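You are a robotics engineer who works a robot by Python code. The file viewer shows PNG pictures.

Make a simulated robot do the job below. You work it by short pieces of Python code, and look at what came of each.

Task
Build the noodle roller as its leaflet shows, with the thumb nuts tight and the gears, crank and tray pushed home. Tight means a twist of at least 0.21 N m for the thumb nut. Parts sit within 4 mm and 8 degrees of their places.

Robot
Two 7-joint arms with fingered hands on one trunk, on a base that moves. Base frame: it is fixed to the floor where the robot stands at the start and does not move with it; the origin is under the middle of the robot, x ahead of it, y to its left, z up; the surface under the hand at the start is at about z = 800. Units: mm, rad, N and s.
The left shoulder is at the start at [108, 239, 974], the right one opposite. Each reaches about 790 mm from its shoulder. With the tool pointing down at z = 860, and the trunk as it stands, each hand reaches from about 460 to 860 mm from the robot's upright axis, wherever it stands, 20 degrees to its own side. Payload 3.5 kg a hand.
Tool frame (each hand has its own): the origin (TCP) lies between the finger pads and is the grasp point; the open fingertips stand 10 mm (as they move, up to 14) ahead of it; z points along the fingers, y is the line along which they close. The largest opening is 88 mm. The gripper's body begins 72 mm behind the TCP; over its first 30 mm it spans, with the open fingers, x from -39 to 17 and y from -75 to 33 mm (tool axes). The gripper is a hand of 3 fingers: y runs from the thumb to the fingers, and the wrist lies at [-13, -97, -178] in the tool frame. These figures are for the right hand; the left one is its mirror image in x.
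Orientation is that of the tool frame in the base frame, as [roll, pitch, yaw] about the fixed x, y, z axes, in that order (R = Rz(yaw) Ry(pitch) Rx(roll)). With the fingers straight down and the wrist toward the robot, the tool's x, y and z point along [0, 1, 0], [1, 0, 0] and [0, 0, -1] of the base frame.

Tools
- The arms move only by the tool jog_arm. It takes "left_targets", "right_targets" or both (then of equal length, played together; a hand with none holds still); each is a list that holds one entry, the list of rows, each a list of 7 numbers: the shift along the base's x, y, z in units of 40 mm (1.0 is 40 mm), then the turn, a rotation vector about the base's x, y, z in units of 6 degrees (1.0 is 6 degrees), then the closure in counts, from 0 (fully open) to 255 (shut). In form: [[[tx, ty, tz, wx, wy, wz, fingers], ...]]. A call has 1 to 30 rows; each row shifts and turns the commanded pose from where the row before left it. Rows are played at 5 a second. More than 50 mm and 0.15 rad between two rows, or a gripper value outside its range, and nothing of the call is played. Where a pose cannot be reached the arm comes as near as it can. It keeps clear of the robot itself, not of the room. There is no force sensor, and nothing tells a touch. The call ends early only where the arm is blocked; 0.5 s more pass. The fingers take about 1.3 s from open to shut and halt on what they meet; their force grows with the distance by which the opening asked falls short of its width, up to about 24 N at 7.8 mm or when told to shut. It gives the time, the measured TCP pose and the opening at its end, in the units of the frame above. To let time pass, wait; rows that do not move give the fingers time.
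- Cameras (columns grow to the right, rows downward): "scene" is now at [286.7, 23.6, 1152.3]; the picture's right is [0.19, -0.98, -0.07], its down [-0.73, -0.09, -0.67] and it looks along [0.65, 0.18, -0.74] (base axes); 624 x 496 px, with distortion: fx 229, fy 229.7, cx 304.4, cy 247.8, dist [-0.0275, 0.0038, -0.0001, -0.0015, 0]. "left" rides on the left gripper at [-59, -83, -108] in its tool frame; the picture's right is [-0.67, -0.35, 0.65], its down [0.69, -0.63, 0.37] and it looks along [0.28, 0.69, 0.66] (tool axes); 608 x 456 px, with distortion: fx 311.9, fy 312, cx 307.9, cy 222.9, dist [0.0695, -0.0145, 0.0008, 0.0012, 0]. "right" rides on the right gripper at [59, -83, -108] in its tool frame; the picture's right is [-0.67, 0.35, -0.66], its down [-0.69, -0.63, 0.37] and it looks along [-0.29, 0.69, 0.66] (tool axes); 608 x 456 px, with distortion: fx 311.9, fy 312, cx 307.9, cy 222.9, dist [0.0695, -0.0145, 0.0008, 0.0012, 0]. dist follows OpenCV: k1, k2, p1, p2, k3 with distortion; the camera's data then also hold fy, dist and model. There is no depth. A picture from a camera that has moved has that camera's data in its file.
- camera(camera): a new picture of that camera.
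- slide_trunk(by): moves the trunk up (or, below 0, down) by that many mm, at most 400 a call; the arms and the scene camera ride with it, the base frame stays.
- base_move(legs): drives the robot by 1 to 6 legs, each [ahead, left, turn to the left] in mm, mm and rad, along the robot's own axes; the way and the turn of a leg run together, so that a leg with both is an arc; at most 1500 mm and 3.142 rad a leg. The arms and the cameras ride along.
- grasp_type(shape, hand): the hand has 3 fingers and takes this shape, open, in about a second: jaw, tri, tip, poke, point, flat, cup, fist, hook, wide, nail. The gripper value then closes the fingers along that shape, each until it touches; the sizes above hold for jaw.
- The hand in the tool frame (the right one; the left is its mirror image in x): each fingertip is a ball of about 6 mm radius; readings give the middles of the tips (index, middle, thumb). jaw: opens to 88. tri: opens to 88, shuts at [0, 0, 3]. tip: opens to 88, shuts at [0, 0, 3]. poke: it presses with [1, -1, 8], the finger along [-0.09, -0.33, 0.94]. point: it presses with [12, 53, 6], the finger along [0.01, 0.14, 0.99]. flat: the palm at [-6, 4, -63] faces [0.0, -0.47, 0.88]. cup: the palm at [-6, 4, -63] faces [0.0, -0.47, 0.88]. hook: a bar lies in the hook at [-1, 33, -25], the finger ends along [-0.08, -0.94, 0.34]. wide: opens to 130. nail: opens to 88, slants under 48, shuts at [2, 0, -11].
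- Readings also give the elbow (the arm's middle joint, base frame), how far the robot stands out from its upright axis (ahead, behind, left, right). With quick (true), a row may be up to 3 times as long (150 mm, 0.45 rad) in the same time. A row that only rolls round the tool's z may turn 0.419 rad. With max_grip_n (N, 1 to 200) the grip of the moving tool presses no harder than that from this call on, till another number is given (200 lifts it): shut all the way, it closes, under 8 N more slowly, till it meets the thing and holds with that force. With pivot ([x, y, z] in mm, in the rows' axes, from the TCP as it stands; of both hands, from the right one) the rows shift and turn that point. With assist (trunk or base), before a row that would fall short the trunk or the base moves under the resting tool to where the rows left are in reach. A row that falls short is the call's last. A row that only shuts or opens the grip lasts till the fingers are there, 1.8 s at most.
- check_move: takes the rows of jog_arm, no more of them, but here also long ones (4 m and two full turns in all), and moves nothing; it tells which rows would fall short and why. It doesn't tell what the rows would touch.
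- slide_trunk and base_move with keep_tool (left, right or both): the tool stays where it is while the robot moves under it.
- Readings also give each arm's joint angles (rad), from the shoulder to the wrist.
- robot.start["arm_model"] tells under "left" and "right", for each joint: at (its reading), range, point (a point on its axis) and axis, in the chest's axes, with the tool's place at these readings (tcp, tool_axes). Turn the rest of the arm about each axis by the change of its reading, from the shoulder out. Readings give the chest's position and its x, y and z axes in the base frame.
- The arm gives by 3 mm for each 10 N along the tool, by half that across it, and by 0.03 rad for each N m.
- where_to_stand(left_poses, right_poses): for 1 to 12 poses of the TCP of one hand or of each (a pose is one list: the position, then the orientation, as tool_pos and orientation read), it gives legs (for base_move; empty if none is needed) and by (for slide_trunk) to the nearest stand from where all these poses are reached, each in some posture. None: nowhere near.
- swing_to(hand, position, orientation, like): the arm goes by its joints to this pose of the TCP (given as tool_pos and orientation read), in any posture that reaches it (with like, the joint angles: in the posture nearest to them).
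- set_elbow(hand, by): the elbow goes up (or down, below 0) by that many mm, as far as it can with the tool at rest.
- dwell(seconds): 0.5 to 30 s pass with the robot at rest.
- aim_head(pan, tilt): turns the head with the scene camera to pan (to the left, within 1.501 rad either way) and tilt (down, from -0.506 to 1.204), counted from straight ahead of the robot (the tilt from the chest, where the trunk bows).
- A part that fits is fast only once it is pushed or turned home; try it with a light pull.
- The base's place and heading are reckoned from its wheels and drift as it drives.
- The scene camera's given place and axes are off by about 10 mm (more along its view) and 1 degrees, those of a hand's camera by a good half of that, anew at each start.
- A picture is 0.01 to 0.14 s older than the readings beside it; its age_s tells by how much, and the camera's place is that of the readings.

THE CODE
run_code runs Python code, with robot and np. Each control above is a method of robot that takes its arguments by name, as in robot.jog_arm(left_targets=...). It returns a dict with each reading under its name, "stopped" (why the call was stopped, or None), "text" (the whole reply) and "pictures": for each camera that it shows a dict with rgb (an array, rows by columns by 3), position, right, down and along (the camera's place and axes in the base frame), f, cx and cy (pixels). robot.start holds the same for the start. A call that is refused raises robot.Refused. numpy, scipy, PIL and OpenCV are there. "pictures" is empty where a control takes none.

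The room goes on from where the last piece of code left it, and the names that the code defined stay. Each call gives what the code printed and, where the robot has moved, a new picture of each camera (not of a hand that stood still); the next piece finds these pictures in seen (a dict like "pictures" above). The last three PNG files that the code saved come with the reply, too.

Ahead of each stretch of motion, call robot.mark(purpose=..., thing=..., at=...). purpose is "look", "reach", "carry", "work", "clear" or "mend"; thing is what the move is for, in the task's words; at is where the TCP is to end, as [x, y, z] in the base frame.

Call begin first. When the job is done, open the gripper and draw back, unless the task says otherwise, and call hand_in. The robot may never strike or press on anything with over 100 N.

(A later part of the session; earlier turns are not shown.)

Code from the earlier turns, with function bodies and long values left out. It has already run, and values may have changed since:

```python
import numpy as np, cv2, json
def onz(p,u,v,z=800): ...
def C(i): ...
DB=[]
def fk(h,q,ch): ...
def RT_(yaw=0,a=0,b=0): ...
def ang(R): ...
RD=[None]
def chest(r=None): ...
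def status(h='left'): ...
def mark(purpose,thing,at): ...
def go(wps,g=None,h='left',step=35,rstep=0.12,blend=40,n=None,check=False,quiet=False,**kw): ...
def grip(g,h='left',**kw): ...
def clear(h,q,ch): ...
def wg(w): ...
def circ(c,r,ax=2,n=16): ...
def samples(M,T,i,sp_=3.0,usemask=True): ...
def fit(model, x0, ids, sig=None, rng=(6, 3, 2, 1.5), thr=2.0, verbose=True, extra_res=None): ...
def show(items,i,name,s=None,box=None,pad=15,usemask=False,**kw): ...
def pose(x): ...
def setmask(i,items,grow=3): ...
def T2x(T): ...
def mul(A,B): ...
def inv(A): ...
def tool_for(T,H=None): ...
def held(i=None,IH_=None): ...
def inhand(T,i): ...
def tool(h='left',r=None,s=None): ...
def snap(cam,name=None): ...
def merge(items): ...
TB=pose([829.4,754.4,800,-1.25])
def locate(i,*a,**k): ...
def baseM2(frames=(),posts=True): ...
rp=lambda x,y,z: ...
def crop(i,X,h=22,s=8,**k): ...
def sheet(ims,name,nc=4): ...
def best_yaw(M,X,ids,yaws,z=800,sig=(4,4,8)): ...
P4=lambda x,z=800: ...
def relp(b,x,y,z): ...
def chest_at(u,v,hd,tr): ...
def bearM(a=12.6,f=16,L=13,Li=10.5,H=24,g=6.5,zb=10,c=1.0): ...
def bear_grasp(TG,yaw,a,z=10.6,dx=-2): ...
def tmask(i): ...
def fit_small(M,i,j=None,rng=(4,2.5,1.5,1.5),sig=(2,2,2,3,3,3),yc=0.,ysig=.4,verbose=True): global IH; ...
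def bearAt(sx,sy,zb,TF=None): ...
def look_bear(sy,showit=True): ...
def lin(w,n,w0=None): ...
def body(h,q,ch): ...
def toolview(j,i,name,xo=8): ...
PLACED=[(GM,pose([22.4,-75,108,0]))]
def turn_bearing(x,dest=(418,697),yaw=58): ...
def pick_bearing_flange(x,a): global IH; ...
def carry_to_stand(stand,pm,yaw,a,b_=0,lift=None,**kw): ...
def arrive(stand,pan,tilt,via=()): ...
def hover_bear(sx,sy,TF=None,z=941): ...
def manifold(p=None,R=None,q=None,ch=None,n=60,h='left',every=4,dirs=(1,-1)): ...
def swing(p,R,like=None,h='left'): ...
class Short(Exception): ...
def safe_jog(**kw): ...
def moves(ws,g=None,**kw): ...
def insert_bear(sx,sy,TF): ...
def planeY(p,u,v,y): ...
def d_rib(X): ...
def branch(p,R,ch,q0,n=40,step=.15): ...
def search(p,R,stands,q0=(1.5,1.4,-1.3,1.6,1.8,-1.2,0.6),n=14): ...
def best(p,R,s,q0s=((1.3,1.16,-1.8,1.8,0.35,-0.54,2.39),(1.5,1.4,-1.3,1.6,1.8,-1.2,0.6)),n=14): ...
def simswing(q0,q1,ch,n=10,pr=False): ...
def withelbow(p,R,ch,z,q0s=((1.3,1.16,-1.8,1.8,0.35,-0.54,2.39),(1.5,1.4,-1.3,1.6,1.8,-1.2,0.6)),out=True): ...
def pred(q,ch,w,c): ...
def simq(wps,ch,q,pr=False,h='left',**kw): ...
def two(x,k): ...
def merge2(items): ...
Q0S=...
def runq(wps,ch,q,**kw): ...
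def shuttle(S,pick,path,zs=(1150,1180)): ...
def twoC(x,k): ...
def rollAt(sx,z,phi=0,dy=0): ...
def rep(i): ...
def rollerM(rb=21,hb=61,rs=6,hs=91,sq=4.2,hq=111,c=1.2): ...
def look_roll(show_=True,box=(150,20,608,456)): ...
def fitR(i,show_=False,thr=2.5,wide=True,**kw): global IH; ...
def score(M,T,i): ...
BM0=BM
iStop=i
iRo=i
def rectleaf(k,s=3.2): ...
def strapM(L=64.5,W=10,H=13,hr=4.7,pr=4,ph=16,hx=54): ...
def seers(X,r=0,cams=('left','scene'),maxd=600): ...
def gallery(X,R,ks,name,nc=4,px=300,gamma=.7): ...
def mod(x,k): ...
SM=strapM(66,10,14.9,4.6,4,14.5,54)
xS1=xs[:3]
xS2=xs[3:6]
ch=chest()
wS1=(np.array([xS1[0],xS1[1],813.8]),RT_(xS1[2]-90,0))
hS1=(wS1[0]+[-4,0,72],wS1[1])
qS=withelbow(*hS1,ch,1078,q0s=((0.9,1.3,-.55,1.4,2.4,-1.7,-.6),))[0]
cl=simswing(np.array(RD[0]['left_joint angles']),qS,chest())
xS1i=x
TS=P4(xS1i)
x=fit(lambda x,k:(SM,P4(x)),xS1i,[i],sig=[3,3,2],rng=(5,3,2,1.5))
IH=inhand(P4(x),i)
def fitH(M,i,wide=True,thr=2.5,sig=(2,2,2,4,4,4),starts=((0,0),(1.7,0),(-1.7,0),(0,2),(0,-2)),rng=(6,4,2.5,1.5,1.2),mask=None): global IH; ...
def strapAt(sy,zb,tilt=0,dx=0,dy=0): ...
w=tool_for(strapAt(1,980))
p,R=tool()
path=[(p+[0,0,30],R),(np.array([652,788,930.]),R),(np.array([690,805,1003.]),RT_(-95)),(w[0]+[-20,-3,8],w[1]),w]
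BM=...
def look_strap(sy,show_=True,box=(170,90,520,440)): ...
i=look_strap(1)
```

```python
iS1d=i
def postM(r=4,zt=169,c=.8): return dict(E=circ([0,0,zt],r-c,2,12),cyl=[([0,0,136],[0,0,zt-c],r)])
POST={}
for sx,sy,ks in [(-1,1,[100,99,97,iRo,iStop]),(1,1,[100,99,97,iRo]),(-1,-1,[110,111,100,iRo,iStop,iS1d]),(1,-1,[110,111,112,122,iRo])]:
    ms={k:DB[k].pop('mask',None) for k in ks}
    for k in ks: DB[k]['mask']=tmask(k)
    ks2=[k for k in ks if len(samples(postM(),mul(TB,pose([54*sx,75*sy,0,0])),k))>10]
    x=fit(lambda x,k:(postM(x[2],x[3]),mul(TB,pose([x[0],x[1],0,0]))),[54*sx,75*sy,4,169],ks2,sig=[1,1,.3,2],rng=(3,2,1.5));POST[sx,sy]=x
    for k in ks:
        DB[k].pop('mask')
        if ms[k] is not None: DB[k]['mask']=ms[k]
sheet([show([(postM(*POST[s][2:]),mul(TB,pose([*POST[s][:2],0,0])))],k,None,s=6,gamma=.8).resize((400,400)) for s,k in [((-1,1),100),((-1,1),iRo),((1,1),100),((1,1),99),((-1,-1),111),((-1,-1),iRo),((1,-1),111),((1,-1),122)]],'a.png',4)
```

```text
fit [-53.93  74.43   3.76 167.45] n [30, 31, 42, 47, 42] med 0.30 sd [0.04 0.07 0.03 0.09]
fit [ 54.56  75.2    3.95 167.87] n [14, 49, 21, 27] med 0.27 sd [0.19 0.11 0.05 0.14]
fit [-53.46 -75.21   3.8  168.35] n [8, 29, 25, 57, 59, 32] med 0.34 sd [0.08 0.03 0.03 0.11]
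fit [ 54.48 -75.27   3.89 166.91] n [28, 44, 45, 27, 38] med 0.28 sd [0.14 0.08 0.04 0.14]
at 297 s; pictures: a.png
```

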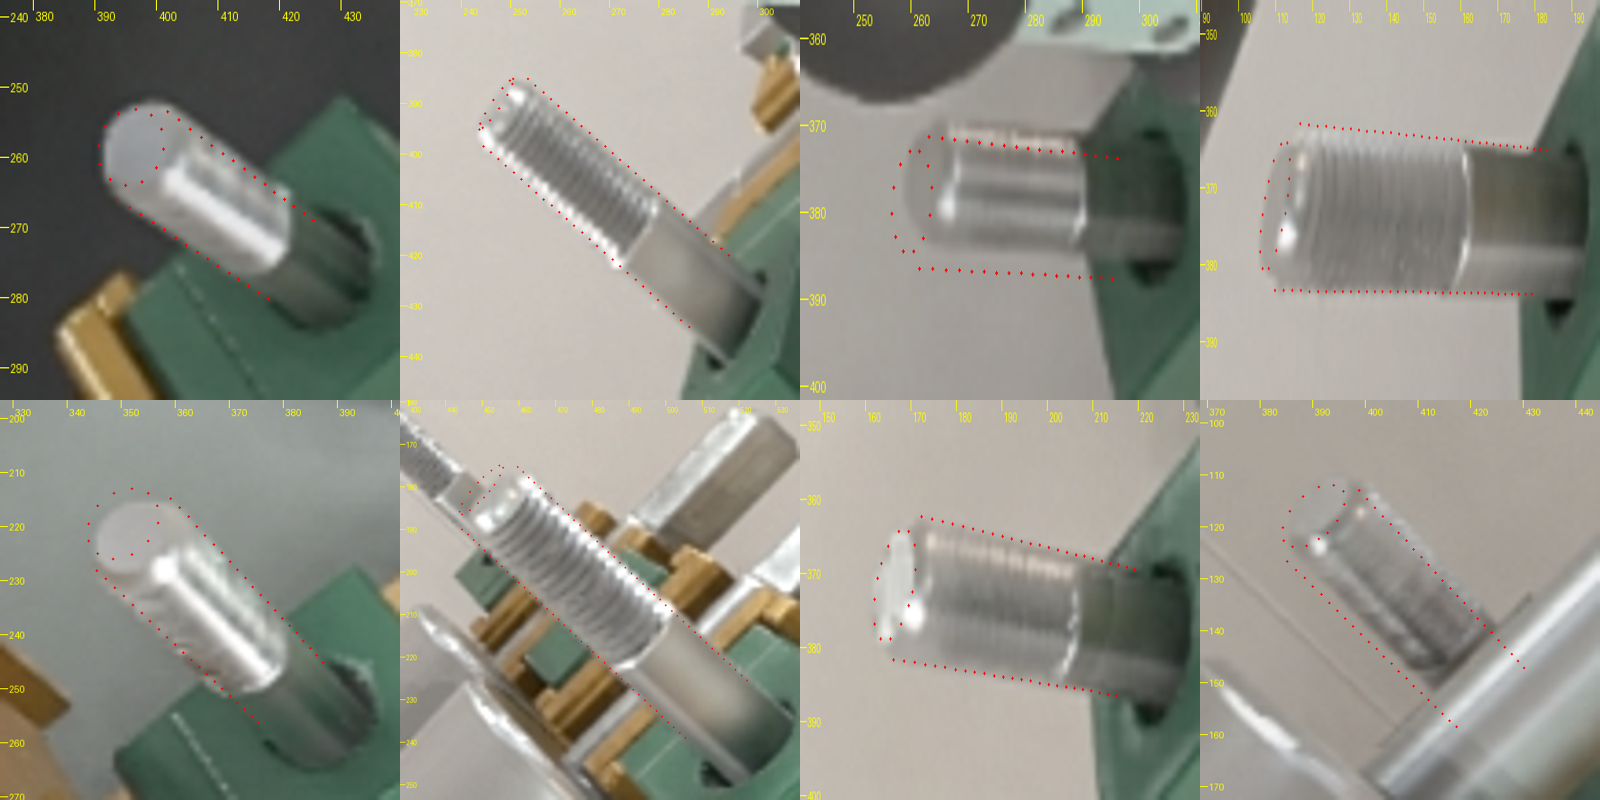

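```python
w=tool_for(strapAt(1,971.5,-1.5,.3,-.1));moves(lin(w,4));i=look_strap(1)
```

```text
score [5.14, 5.14, 5.14, 5.14, 5.14] dx [ 0.02 -0.12 -0.14  0.11 -0.11 -0.03] IH [ 1.46 -2.29 13.34]
fit [-0.06  0.21  0.26  0.06  0.04  0.  ] n [836] med 0.33 sd [0.12 0.12 0.12 0.03 0.03 0.03]
holes: front [ -0.    -3.03 969.63] rear [ -0.05  -2.18 972.58] roll 0.2 d [-0.06  0.21  0.26]
at 298 s; pictures: scene, left, a.png
```

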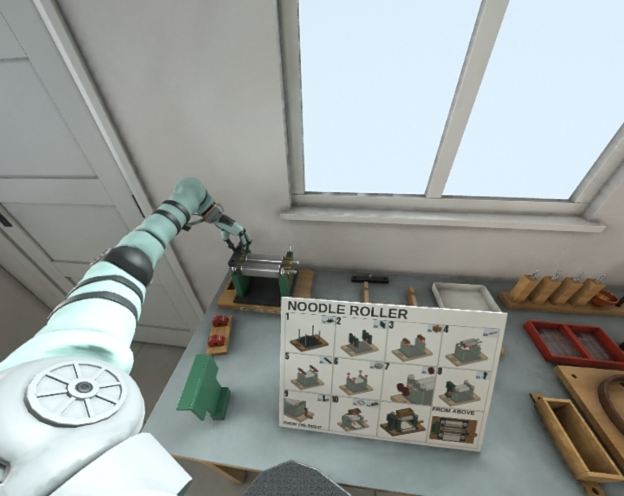

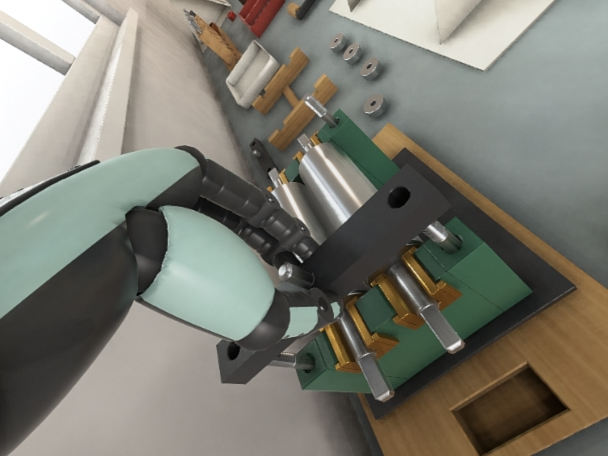

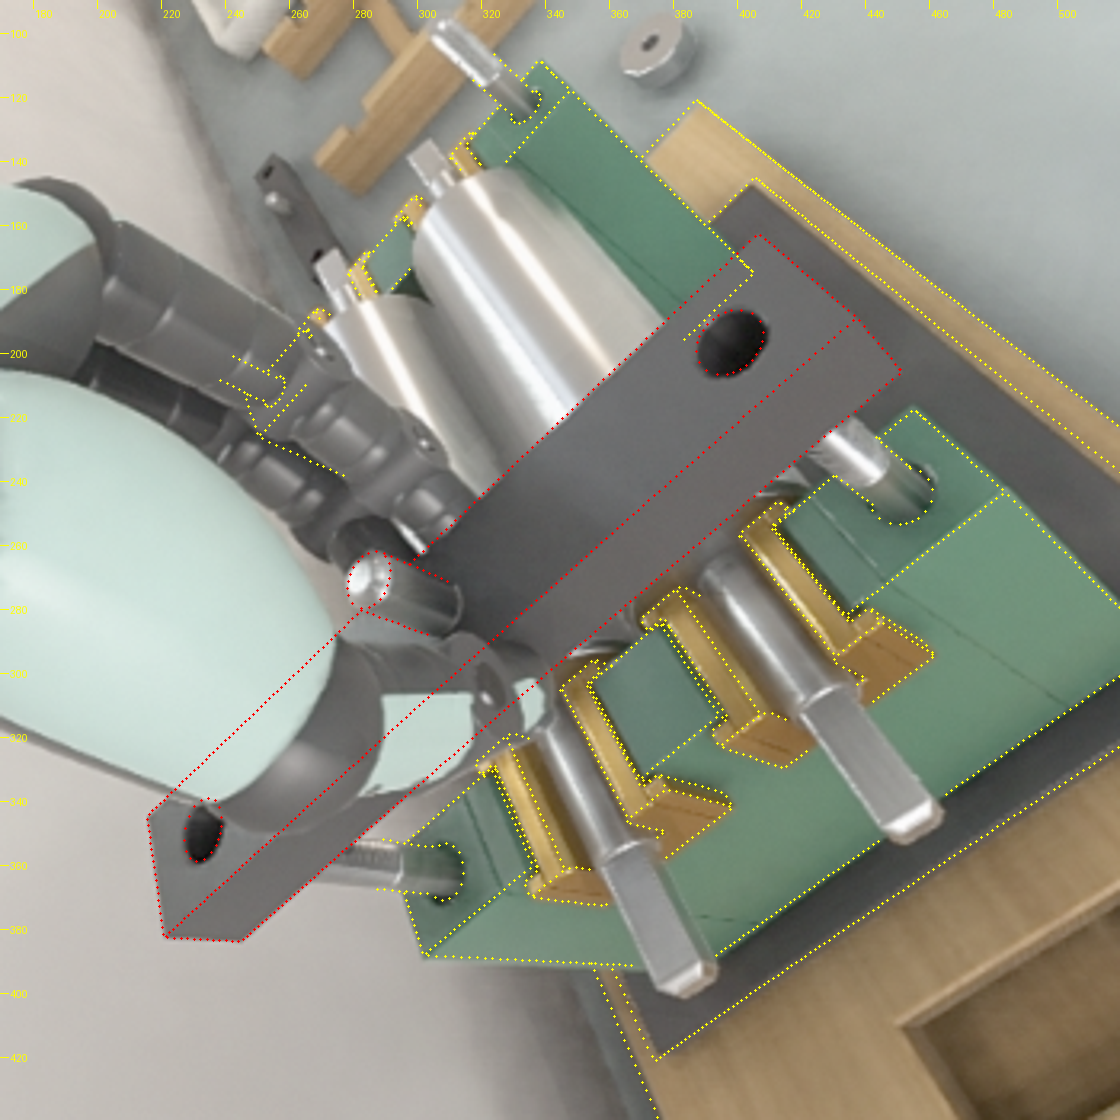

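```python
def servo(T,n=3,gain=1.0,dz=None):
    w=tool_for(T);p,R=tool();d=w[0]-p;d[:2]*=gain
    moves(lin((p+d,w[1]),n))
servo(strapAt(1,970.5,-1.5,.3,-.1),3,.9);i=look_strap(1,False)
```

```text
score [4.96, 4.96, 4.96, 4.96, 4.96] dx [-0.4   0.3   0.22 -1.06  0.94 -0.18] IH [ 1.05 -2.58 13.12]
fit [ 0.3  -0.79  0.07  0.09  0.03  0.01] n [789] med 0.33 sd [0.12 0.12 0.12 0.03 0.03 0.03]
holes: front [  1.33   1.02 968.98] rear [  1.3   -1.04 970.42] roll -0.1 d [ 0.3  -0.79  0.07]
at 299 s; pictures: scene
```

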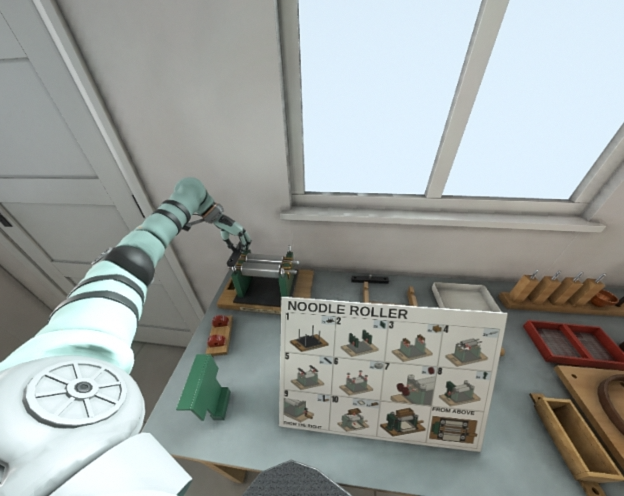

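```python
w1=tool_for(strapAt(1,970,-1.5,.3,-.1));w2=tool_for(strapAt(1,965.8,-1.5,.3,-.1));moves(lin(w1,3)+lin(w2,3,w1));i=look_strap(1)
```

```text
score [5.39, 5.39, 5.39, 5.39, 5.39] dx [-0.33 -0.16 -0.2   1.36  0.38 -0.52] IH [ 0.73 -2.43 13.32]
fit [1.13 0.44 0.19 0.03 0.05 0.02] n [781] med 0.34 sd [0.12 0.12 0.11 0.03 0.03 0.03]
holes: front [ -0.97  -1.2  965.47] rear [ -1.    0.9 967.1] roll 0.6 d [1.13 0.44 0.19]
at 300 s; pictures: scene, left, a.png
```

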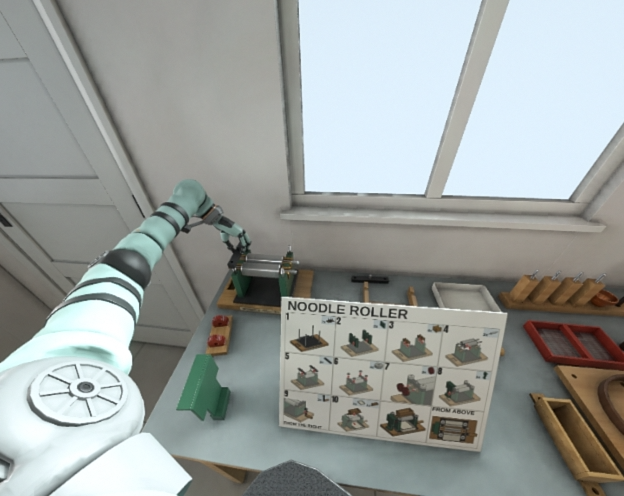

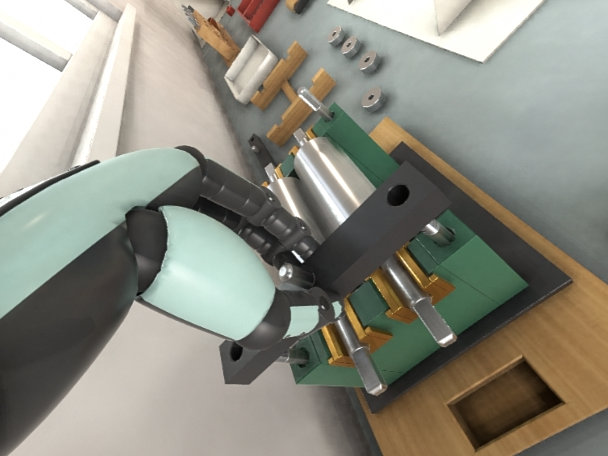

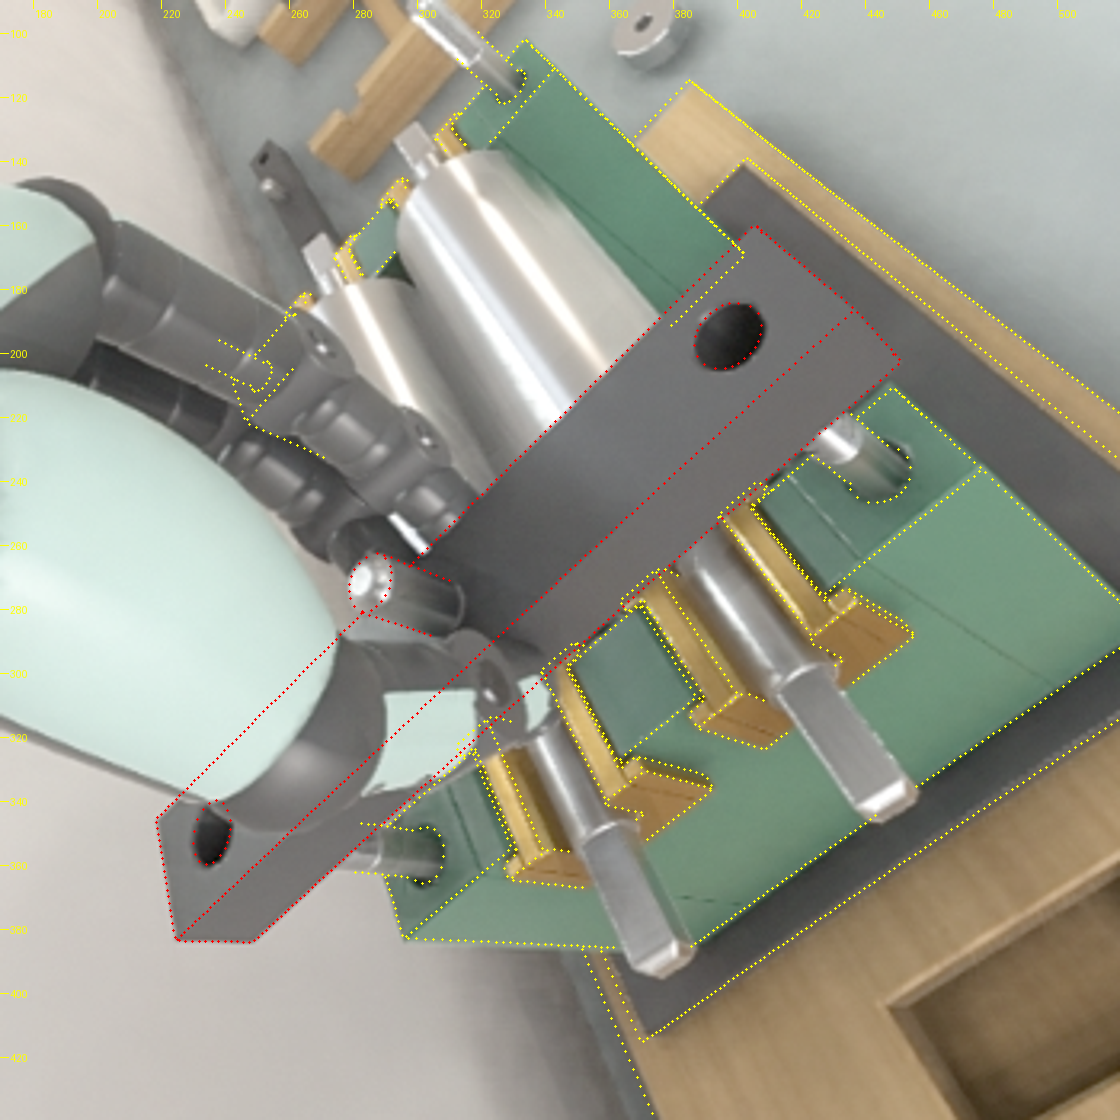

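```python
T=strapAt(1,966.3,-.8,.0,-.15);T=mul(T,pose([0,0,0,.45]));w1=tool_for(T);w2=(w1[0]+[0,0,-5],w1[1]);print(w1[0]-tool()[0],ang(w1[1]),ang(tool()[1]))
moves(lin(w1,2)+lin(w2,3,w1));i=look_strap(1)
```

```text
[ 0.97 -0.15 -0.01] [-91.53   1.29  -0.23] [-90.86   1.37  -0.83]
score [5.18, 5.18, 5.18, 5.18, 5.18] dx [-0.03 -0.01 -0.07  0.24 -0.32 -0.39] IH [ 0.7  -2.42 13.39]
fit [ 0.7  -0.75  0.16  0.07  0.07 -0.01] n [750] med 0.31 sd [0.12 0.12 0.11 0.03 0.03 0.03]
holes: front [  0.47  -1.11 959.68] rear [  0.44   0.3  961.72] roll 0.5 d [ 0.7  -0.75  0.16]
at 302 s; pictures: scene, left, a.png
```

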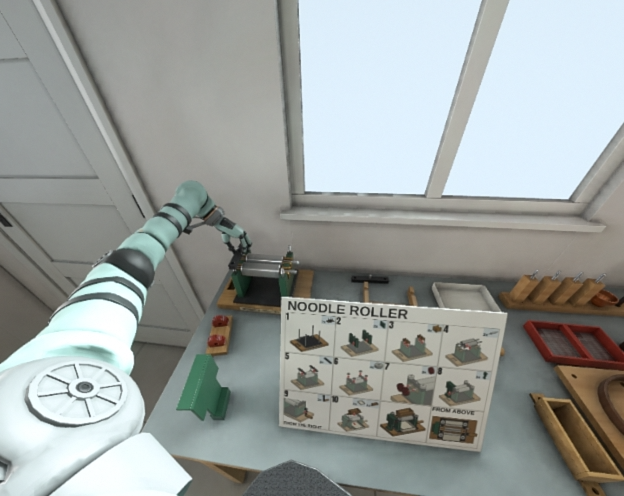

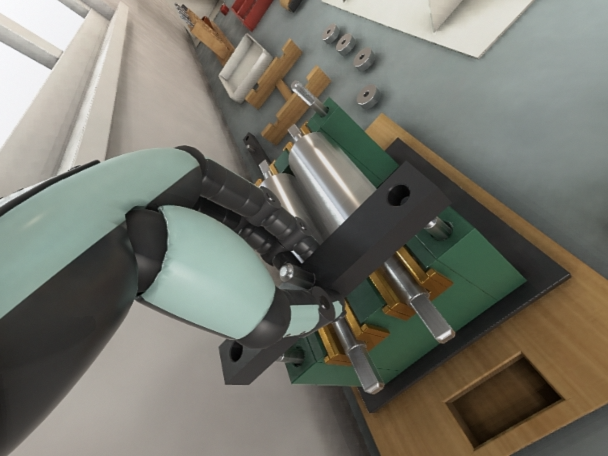

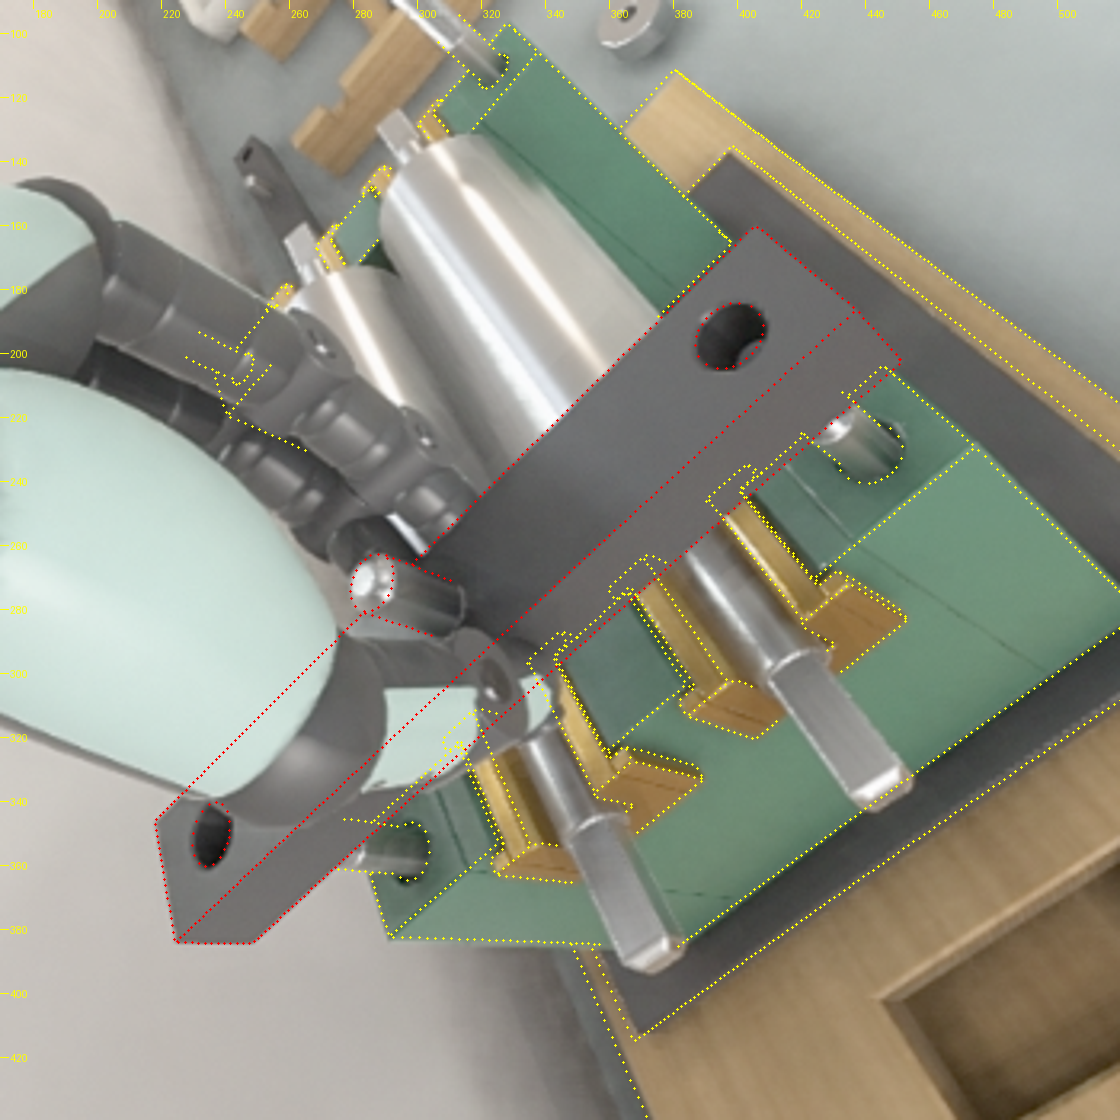

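```python
T=mul(strapAt(1,938,0,.3,-.2),pose([0,0,0,.4]));w=tool_for(T);moves(lin(w,5))
i=look_strap(1,False)
p,R=tool();mark("clear","strap",p+[0,0,70])
grip(wg(36))
i=snap('left');IH=inhand(strapAt(1,932,0,.3,-.2),i);i=look_strap(1);iS1e=i;TS1=held(i)
```

```text
score [4.94, 4.95, 4.94, 4.94, 4.95] dx [ 0.06  0.07  0.02 -0.22 -0.39  0.17] IH [ 0.76 -2.49 13.37]
fit [ 1.39  0.4  -0.04  0.07  0.14 -0.01] n [663] med 0.26 sd [0.13 0.11 0.1  0.02 0.03 0.03]
holes: front [  0.47  -0.84 937.85] rear [  0.46  -0.22 938.98] roll -0.5 d [ 1.39  0.4  -0.04]
left tcp [829.17 825.96 953.5 ] ang [-91.5    0.46   0.38] w 34.9 q [0.728, 1.11, -0.248, 0.766, 2.337, -1.95, -0.922] elb [ 557.  901. 1134.] rob [170.36 547.16 -24.48] tr [-291.0, 164.0] t 304.5  
score [4.15, 4.15, 2.7, 4.11, 2.7] dx [ 1.06 -1.36  1.49  0.06  0.45  0.51] IH [ 0.66 -2.99 19.65]
fit [ 1.43  0.53 -0.94  0.07  0.13 -0.01] n [594] med 0.25 sd [0.15 0.13 0.1  0.03 0.03 0.03]
holes: front [  0.16  -0.04 933.34] rear [  0.15  -0.09 932.28] roll -0.6 d [ 1.43  0.53 -0.94]
at 305 s; pictures: scene, left, a.png
```

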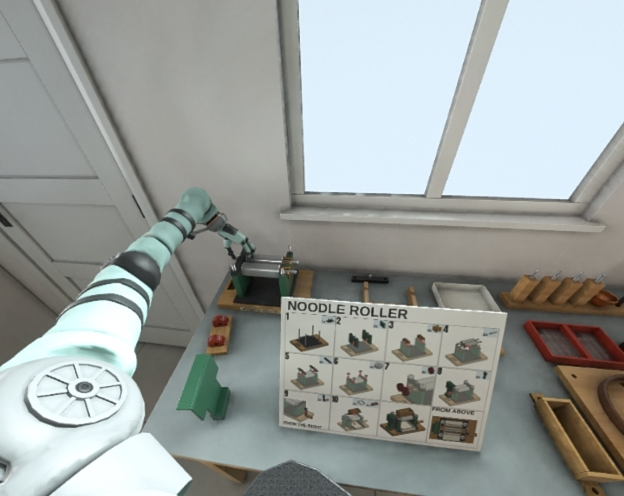

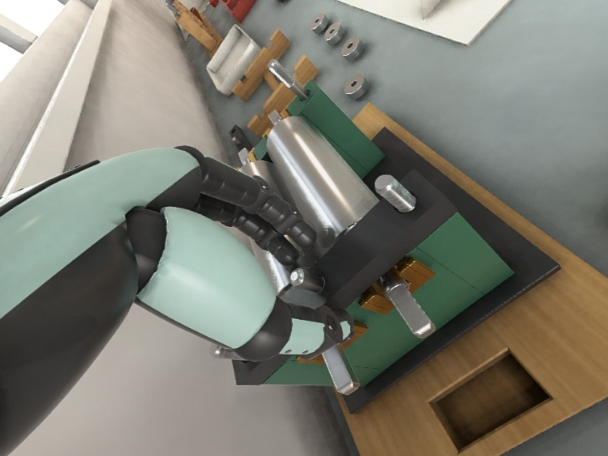

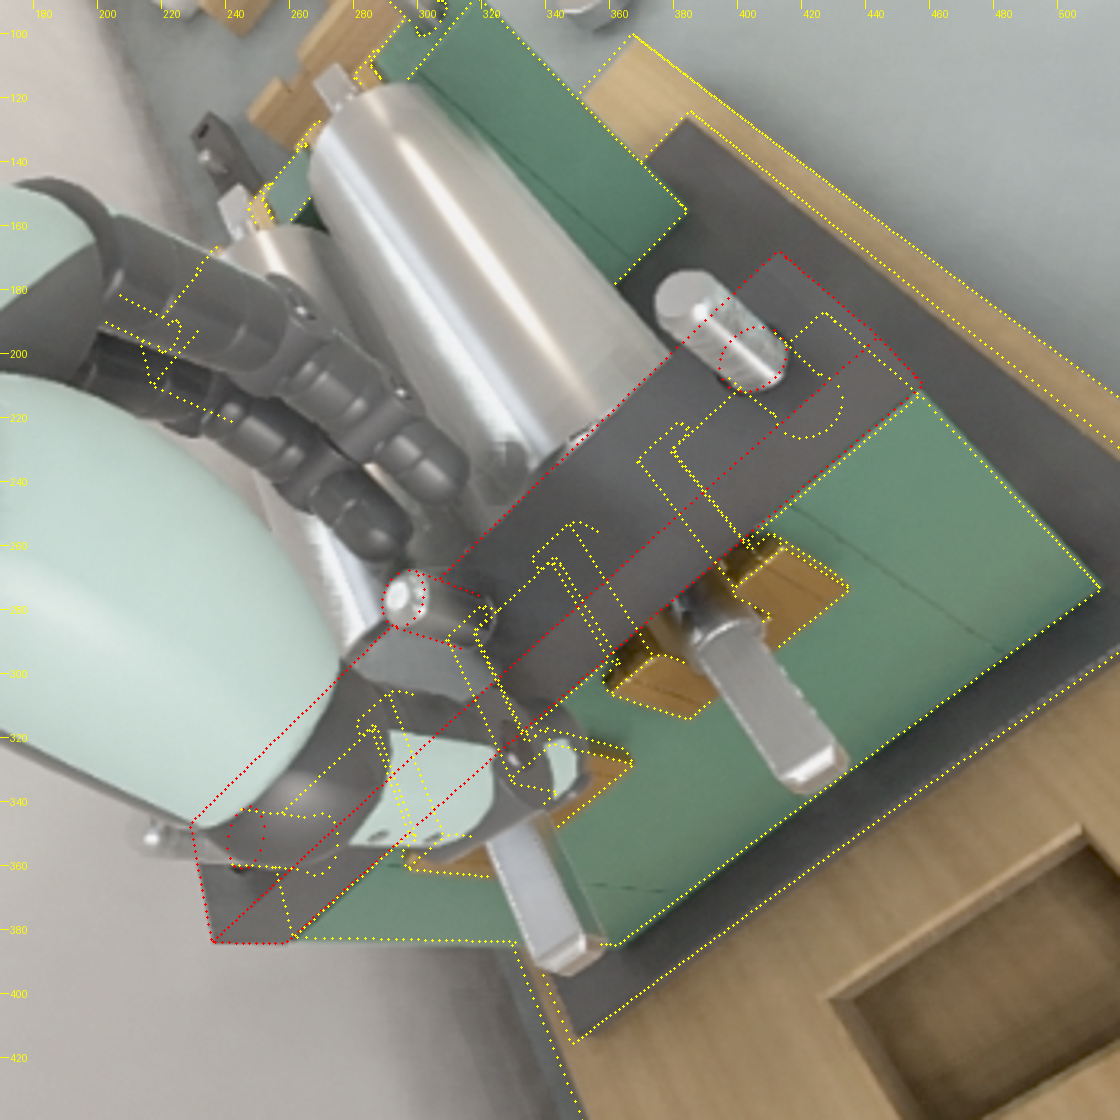

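```python
PLACED.append((SM,pose([.3,74.8,132,0])))
OCC=[(dict(E=[],occ=[([0,-60.6,0],[0,60.6,0],21.8),([0,-110,0],[0,110,0],6.3)]),pose([sx*22.2,0,124,0])) for sx in(1,-1)]
BM=merge([(baseM2((-1,1)),pose([0,0,0,0]))]+PLACED+OCC)
print('rack corner',onz(C(139),472,421,830),onz(C(139),483,412,830))
ch=chest();q0=np.array(RD[0]['left_joint angles']);p,R=tool()
wS2=(np.array([xS2[0],xS2[1],813.3]),RT_(xS2[2]-90,0,-4));hS2=(wS2[0]+[-12,0,65],wS2[1])
for via in [(np.array([800,760,1040.]),RT_(-20,0)),(np.array([800,740,1040.]),RT_(10,0))]:
    qa=simq([(p+[0,0,55],R),via],ch,q0)
    for S in [(168,484,-55,-290),(170,490,-47,-290)]:
        c2=chest_at(*S);t,Rr,_,_=fk('left',qa,c2);print(S,t,ang(Rr),clear('left',qa,c2))
        qb=simq([(np.array([865,394,960.]),RT_(-5,0,-4)),hS2,wS2],c2,qa)
for S in [(168,484,-55,-290),(170,490,-47,-290)]:
    c2=chest_at(*S)
    for a in branch(*wS2,c2,Q0S[0],12,.15)[::2]:
        if a[2]>.1 and a[3]>10: print('     ',a[0],a[1].round(),'%.2f'%a[2],a[3])
```

```text
rack corner [873.29 417.29 830.  ] [872.41 406.72 830.  ]
  err 0.1 margin 0.46 j5 {'asm': 27} end [ 0.43  1.53 -0.31  1.79  1.58 -1.2   0.85] elb [ 491.  986. 1209.]
(168, 484, -55, -290) [ 818.11  347.21 1037.55] [-50.62   0.02   0.14] {'leaf': 90, 'wall': 120, 'sill': 96, 'table': 271, 'guard': 242, 'rib': 168, 'asm': 200, 'gears': 323}
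  err 0.0 margin 0.69 j4 {'leaf': -18, 'wall': 37, 'sill': 39, 'table': 47, 'rib': 64} end [ 0.47  1.06 -0.61  1.28  0.78 -1.25  1.78] elb [ 653.  633. 1078.]
(170, 490, -47, -290) [ 832.83  445.02 1037.55] [-42.62   0.02   0.14] {'leaf': 116, 'wall': 105, 'sill': 82, 'table': 271, 'guard': 217, 'rib': 183, 'asm': 209, 'gears': 305}
  err 0.0 margin 0.72 j4 {'leaf': -33, 'wall': 37, 'sill': 40, 'table': 47, 'rib': 64} end [ 0.69  0.88 -0.72  1.11  0.74 -1.24  1.69] elb [ 637.  627. 1067.]
  err 0.1 margin 0.46 j5 {'asm': 27} end [ 0.67  1.43 -0.51  1.88  1.43 -1.67  1.7 ] elb [ 522.  958. 1197.]
(168, 484, -55, -290) [ 807.93  329.99 1037.52] [-20.62   0.09   0.11] {'leaf': 79, 'wall': 130, 'sill': 105, 'table': 271, 'guard': 251, 'rib': 158, 'asm': 184, 'gears': 327}
  err 0.0 margin 0.64 j4 {'leaf': -10, 'wall': 37, 'sill': 40, 'table': 47, 'rib': 69} end [ 0.49  1.09 -0.67  1.28  0.8  -1.23  1.81] elb [ 657.  633. 1086.]
(170, 490, -47, -290) [ 825.14  426.55 1037.52] [-12.62   0.09   0.11] {'leaf': 94, 'wall': 114, 'sill': 90, 'table': 271, 'guard': 220, 'rib': 163, 'asm': 194, 'gears': 301}
  err 0.0 margin 0.65 j4 {'leaf': -28, 'wall': 37, 'sill': 40, 'table': 47, 'rib': 67} end [ 0.71  0.89 -0.77  1.11  0.76 -1.23  1.71] elb [ 640.  627. 1071.]
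      [ 1.27  1.2  -2.08  1.29  1.   -0.79  2.31] [ 691.  553. 1205.] 0.48 37
      [ 1.39  1.14 -2.31  1.28  1.   -0.7   2.41] [ 689.  530. 1218.] 0.25 37
      [ 1.2   1.22 -1.96  1.29  0.99 -0.84  2.27] [ 691.  564. 1197.] 0.60 37
      [ 1.07  1.25 -1.73  1.29  0.97 -0.92  2.19] [ 689.  582. 1181.] 0.81 37
      [ 0.92  1.25 -1.49  1.29  0.95 -0.99  2.11] [ 686.  598. 1163.] 0.89 37
      [ 0.78  1.23 -1.25  1.29  0.92 -1.06  2.03] [ 681.  612. 1144.] 0.97 37
      [ 0.65  1.19 -1.01  1.29  0.88 -1.13  1.95] [ 673.  623. 1122.] 1.05 23
      [ 1.35  0.96 -2.13  1.12  1.13 -0.76  2.19] [ 672.  558. 1192.] 0.43 37
      [ 1.45  0.9  -2.37  1.11  1.18 -0.65  2.27] [ 668.  534. 1205.] 0.20 37
      [ 1.3   0.99 -2.01  1.12  1.11 -0.82  2.15] [ 673.  569. 1184.] 0.55 37
      [ 1.18  1.02 -1.77  1.12  1.05 -0.91  2.07] [ 673.  587. 1166.] 0.79 37
      [ 1.06  1.03 -1.53  1.12  1.   -1.    2.  ] [ 669.  603. 1146.] 1.01 37
      [ 0.94  1.01 -1.29  1.12  0.93 -1.08  1.92] [ 663.  615. 1125.] 1.09 22
at 305 s; pictures: none, as the robot has not moved
```

```python
wS2=(np.array([xS2[0],xS2[1],813.3]),RT_(xS2[2]-90,0,0));hS2=(wS2[0]+[-10,0,62],wS2[1])
go([(p+[0,0,55],R),(np.array([815,775,1045.]),RT_(10,0))],step=36,rstep=.14,blend=25,g=wg(34))
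mark("reach","strap",wS2[0])
j=arrive((168,484,-55),None,None);status()
ch=chest();q0=np.array(RD[0]['left_joint angles']);a=withelbow(*hS2,ch,1215);print(a);cl=simswing(q0,a[0],ch,pr=True);simq([wS2],ch,a[0]);qS=a[0]
```

```text
left tcp [ 815.98  774.36 1046.1 ] ang [ 9.97  0.06 -0.32] w 34.0 q [0.593, 1.499, -0.449, 1.819, 1.438, -1.557, 1.571] elb [ 512.  974. 1210.] rob [170.36 547.16 -24.48] tr [-291.0, 164.0] t 308.2  
robot [169.41 481.1  -54.44] None
at [169.58 480.81 -54.48] n 437
left tcp [ 838.82  354.79 1046.1 ] ang [-20.44   0.06  -0.38] w 34.0 q [0.595, 1.499, -0.449, 1.82, 1.438, -1.559, 1.573] elb [ 675.  676. 1206.] rob [169.58 480.81 -54.48] tr [-292.0, 163.0] t 310.6  
(array([ 1.09,  1.39, -1.57,  1.45,  1.17, -1.05,  2.01]), array([ 688.72,  614.18, 1214.64]), np.float64(0.9874851871162598), 42)
   [ 837.  357. 1047.] [-20.   0.  -0.] [ 673.  680. 1210.] {'leaf': 90, 'wall': 102, 'sill': 84, 'table': 280, 'guard': 252, 'rib': 171, 'asm': 200, 'gears': 332}
   [ 841.  354. 1025.] [-18.  -1.   1.] [ 676.  673. 1208.] {'leaf': 89, 'wall': 97, 'sill': 69, 'table': 257, 'guard': 253, 'rib': 163, 'asm': 198, 'gears': 333}
   [ 844.  352. 1003.] [-15.  -1.   2.] [ 678.  666. 1207.] {'leaf': 88, 'wall': 92, 'sill': 58, 'table': 235, 'guard': 255, 'rib': 159, 'asm': 196, 'gears': 335}
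   [849. 352. 982.] [-13.  -2.   3.] [ 680.  659. 1206.] {'leaf': 88, 'wall': 87, 'sill': 52, 'table': 214, 'guard': 258, 'rib': 156, 'asm': 195, 'gears': 337}
   [853. 353. 962.] [-10.  -2.   3.] [ 681.  653. 1206.] {'leaf': 88, 'wall': 82, 'sill': 47, 'table': 194, 'guard': 260, 'rib': 156, 'asm': 194, 'gears': 340}
   [858. 356. 943.] [-8. -2.  3.] [ 683.  646. 1206.] {'leaf': 88, 'wall': 77, 'sill': 44, 'table': 175, 'guard': 263, 'rib': 155, 'asm': 194, 'gears': 343}
   [864. 361. 926.] [-6. -1.  3.] [ 684.  639. 1207.] {'leaf': 89, 'wall': 72, 'sill': 46, 'table': 158, 'guard': 266, 'rib': 154, 'asm': 195, 'gears': 347}
   [871. 367. 910.] [-4. -1.  3.] [ 686.  633. 1208.] {'leaf': 90, 'wall': 65, 'sill': 50, 'table': 142, 'guard': 269, 'rib': 155, 'asm': 194, 'gears': 351}
   [879. 375. 896.] [-2. -1.  2.] [ 687.  626. 1210.] {'leaf': 91, 'wall': 59, 'sill': 55, 'table': 129, 'guard': 272, 'rib': 155, 'asm': 191, 'gears': 355}
   [888. 384. 885.] [-0. -0.  1.] [ 688.  620. 1212.] {'leaf': 93, 'wall': 51, 'sill': 58, 'table': 117, 'guard': 275, 'rib': 156, 'asm': 189, 'gears': 360}
   [898. 394. 875.] [1. 0. 0.] [ 689.  614. 1215.] {'leaf': 95, 'wall': 42, 'sill': 60, 'table': 108, 'guard': 279, 'rib': 157, 'asm': 186, 'gears': 365}
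  err 0.1 margin 0.98 j3 {'leaf': 65, 'wall': 32, 'sill': 62, 'table': 46} end [ 1.    1.25 -1.59  1.24  1.08 -0.91  2.  ] elb [ 687.  590. 1173.]
at 311 s; pictures: scene, right, left
```

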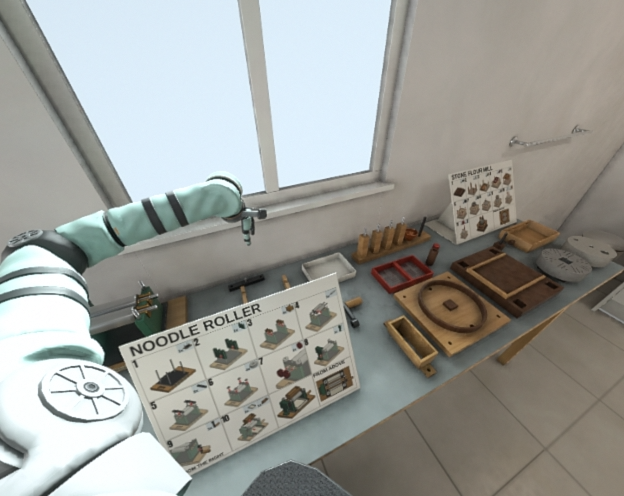

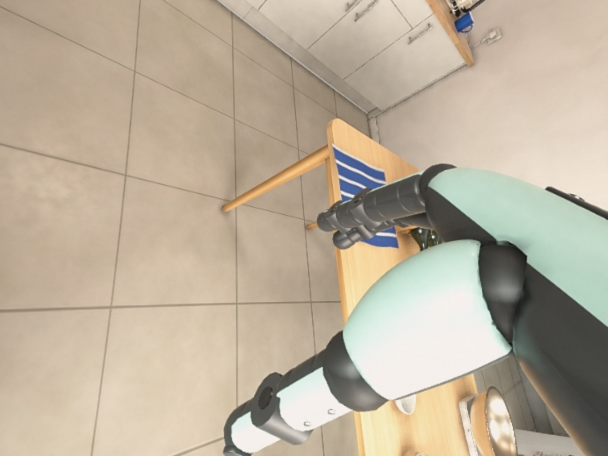

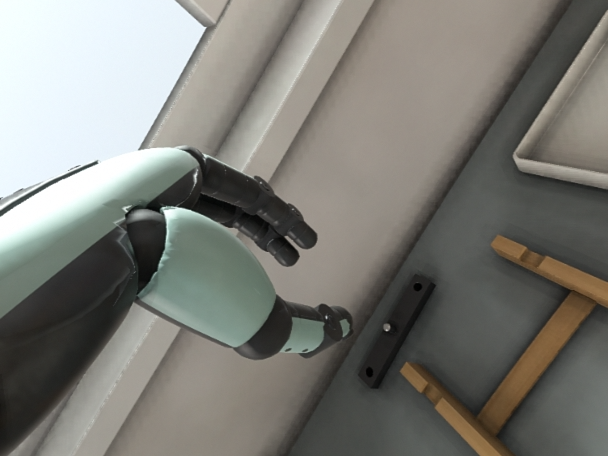

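```python
swing(*hS2,like=qS)
i=snap('left');x=fit(lambda x,k:(SM,P4(x)),xS2,[i],sig=[3,3,2],rng=(7,4,2,1.5));xS2i=x
TS=P4(x);R=RT_(x[2]-90,0);w=(TS[0]+[0,0,12.6]-R[:,0]*.5+R[:,1]*1.0,R)
go([(w[0]+[0,0,30],R),(w[0]+[0,0,5],R),w],step=16,blend=8)
i=snap('left');x=fit(lambda x,k:(SM,P4(x)),xS2i,[i],sig=[3,3,2],rng=(5,3,2,1.5));IH=inhand(P4(x),i);print(IH[0])
show([(SM,held(i))],i,'a.png',box=(180,100,520,420),s=3.2,gamma=.6,usemask=True)
```

```text
left tcp [897.21 394.18 875.2 ] ang [ 1.22 -0.17  0.15] w 34.0 q [1.012, 1.398, -1.473, 1.461, 1.145, -1.073, 2.009] elb [ 690.  620. 1212.] rob [169.58 480.81 -54.48] tr [-292.0, 163.0] t 312.5  
fit [906.05 392.7   91.44] n [232] med 0.10 sd [0.04 0.09 0.06]
left tcp [907.56 393.88 813.3 ] ang [ 1.85  0.29 -0.03] w 34.0 q [0.97, 1.258, -1.531, 1.269, 1.07, -0.955, 2.014] elb [ 690.  594. 1170.] rob [169.58 480.81 -54.48] tr [-292.0, 163.0] t 314.0  
fit [908.36 393.96  91.33] n [211] med 0.08 sd [0.04 0.05 0.05]
[-0.21 -0.33 13.18]
at 314 s; pictures: scene, left, a.png
```

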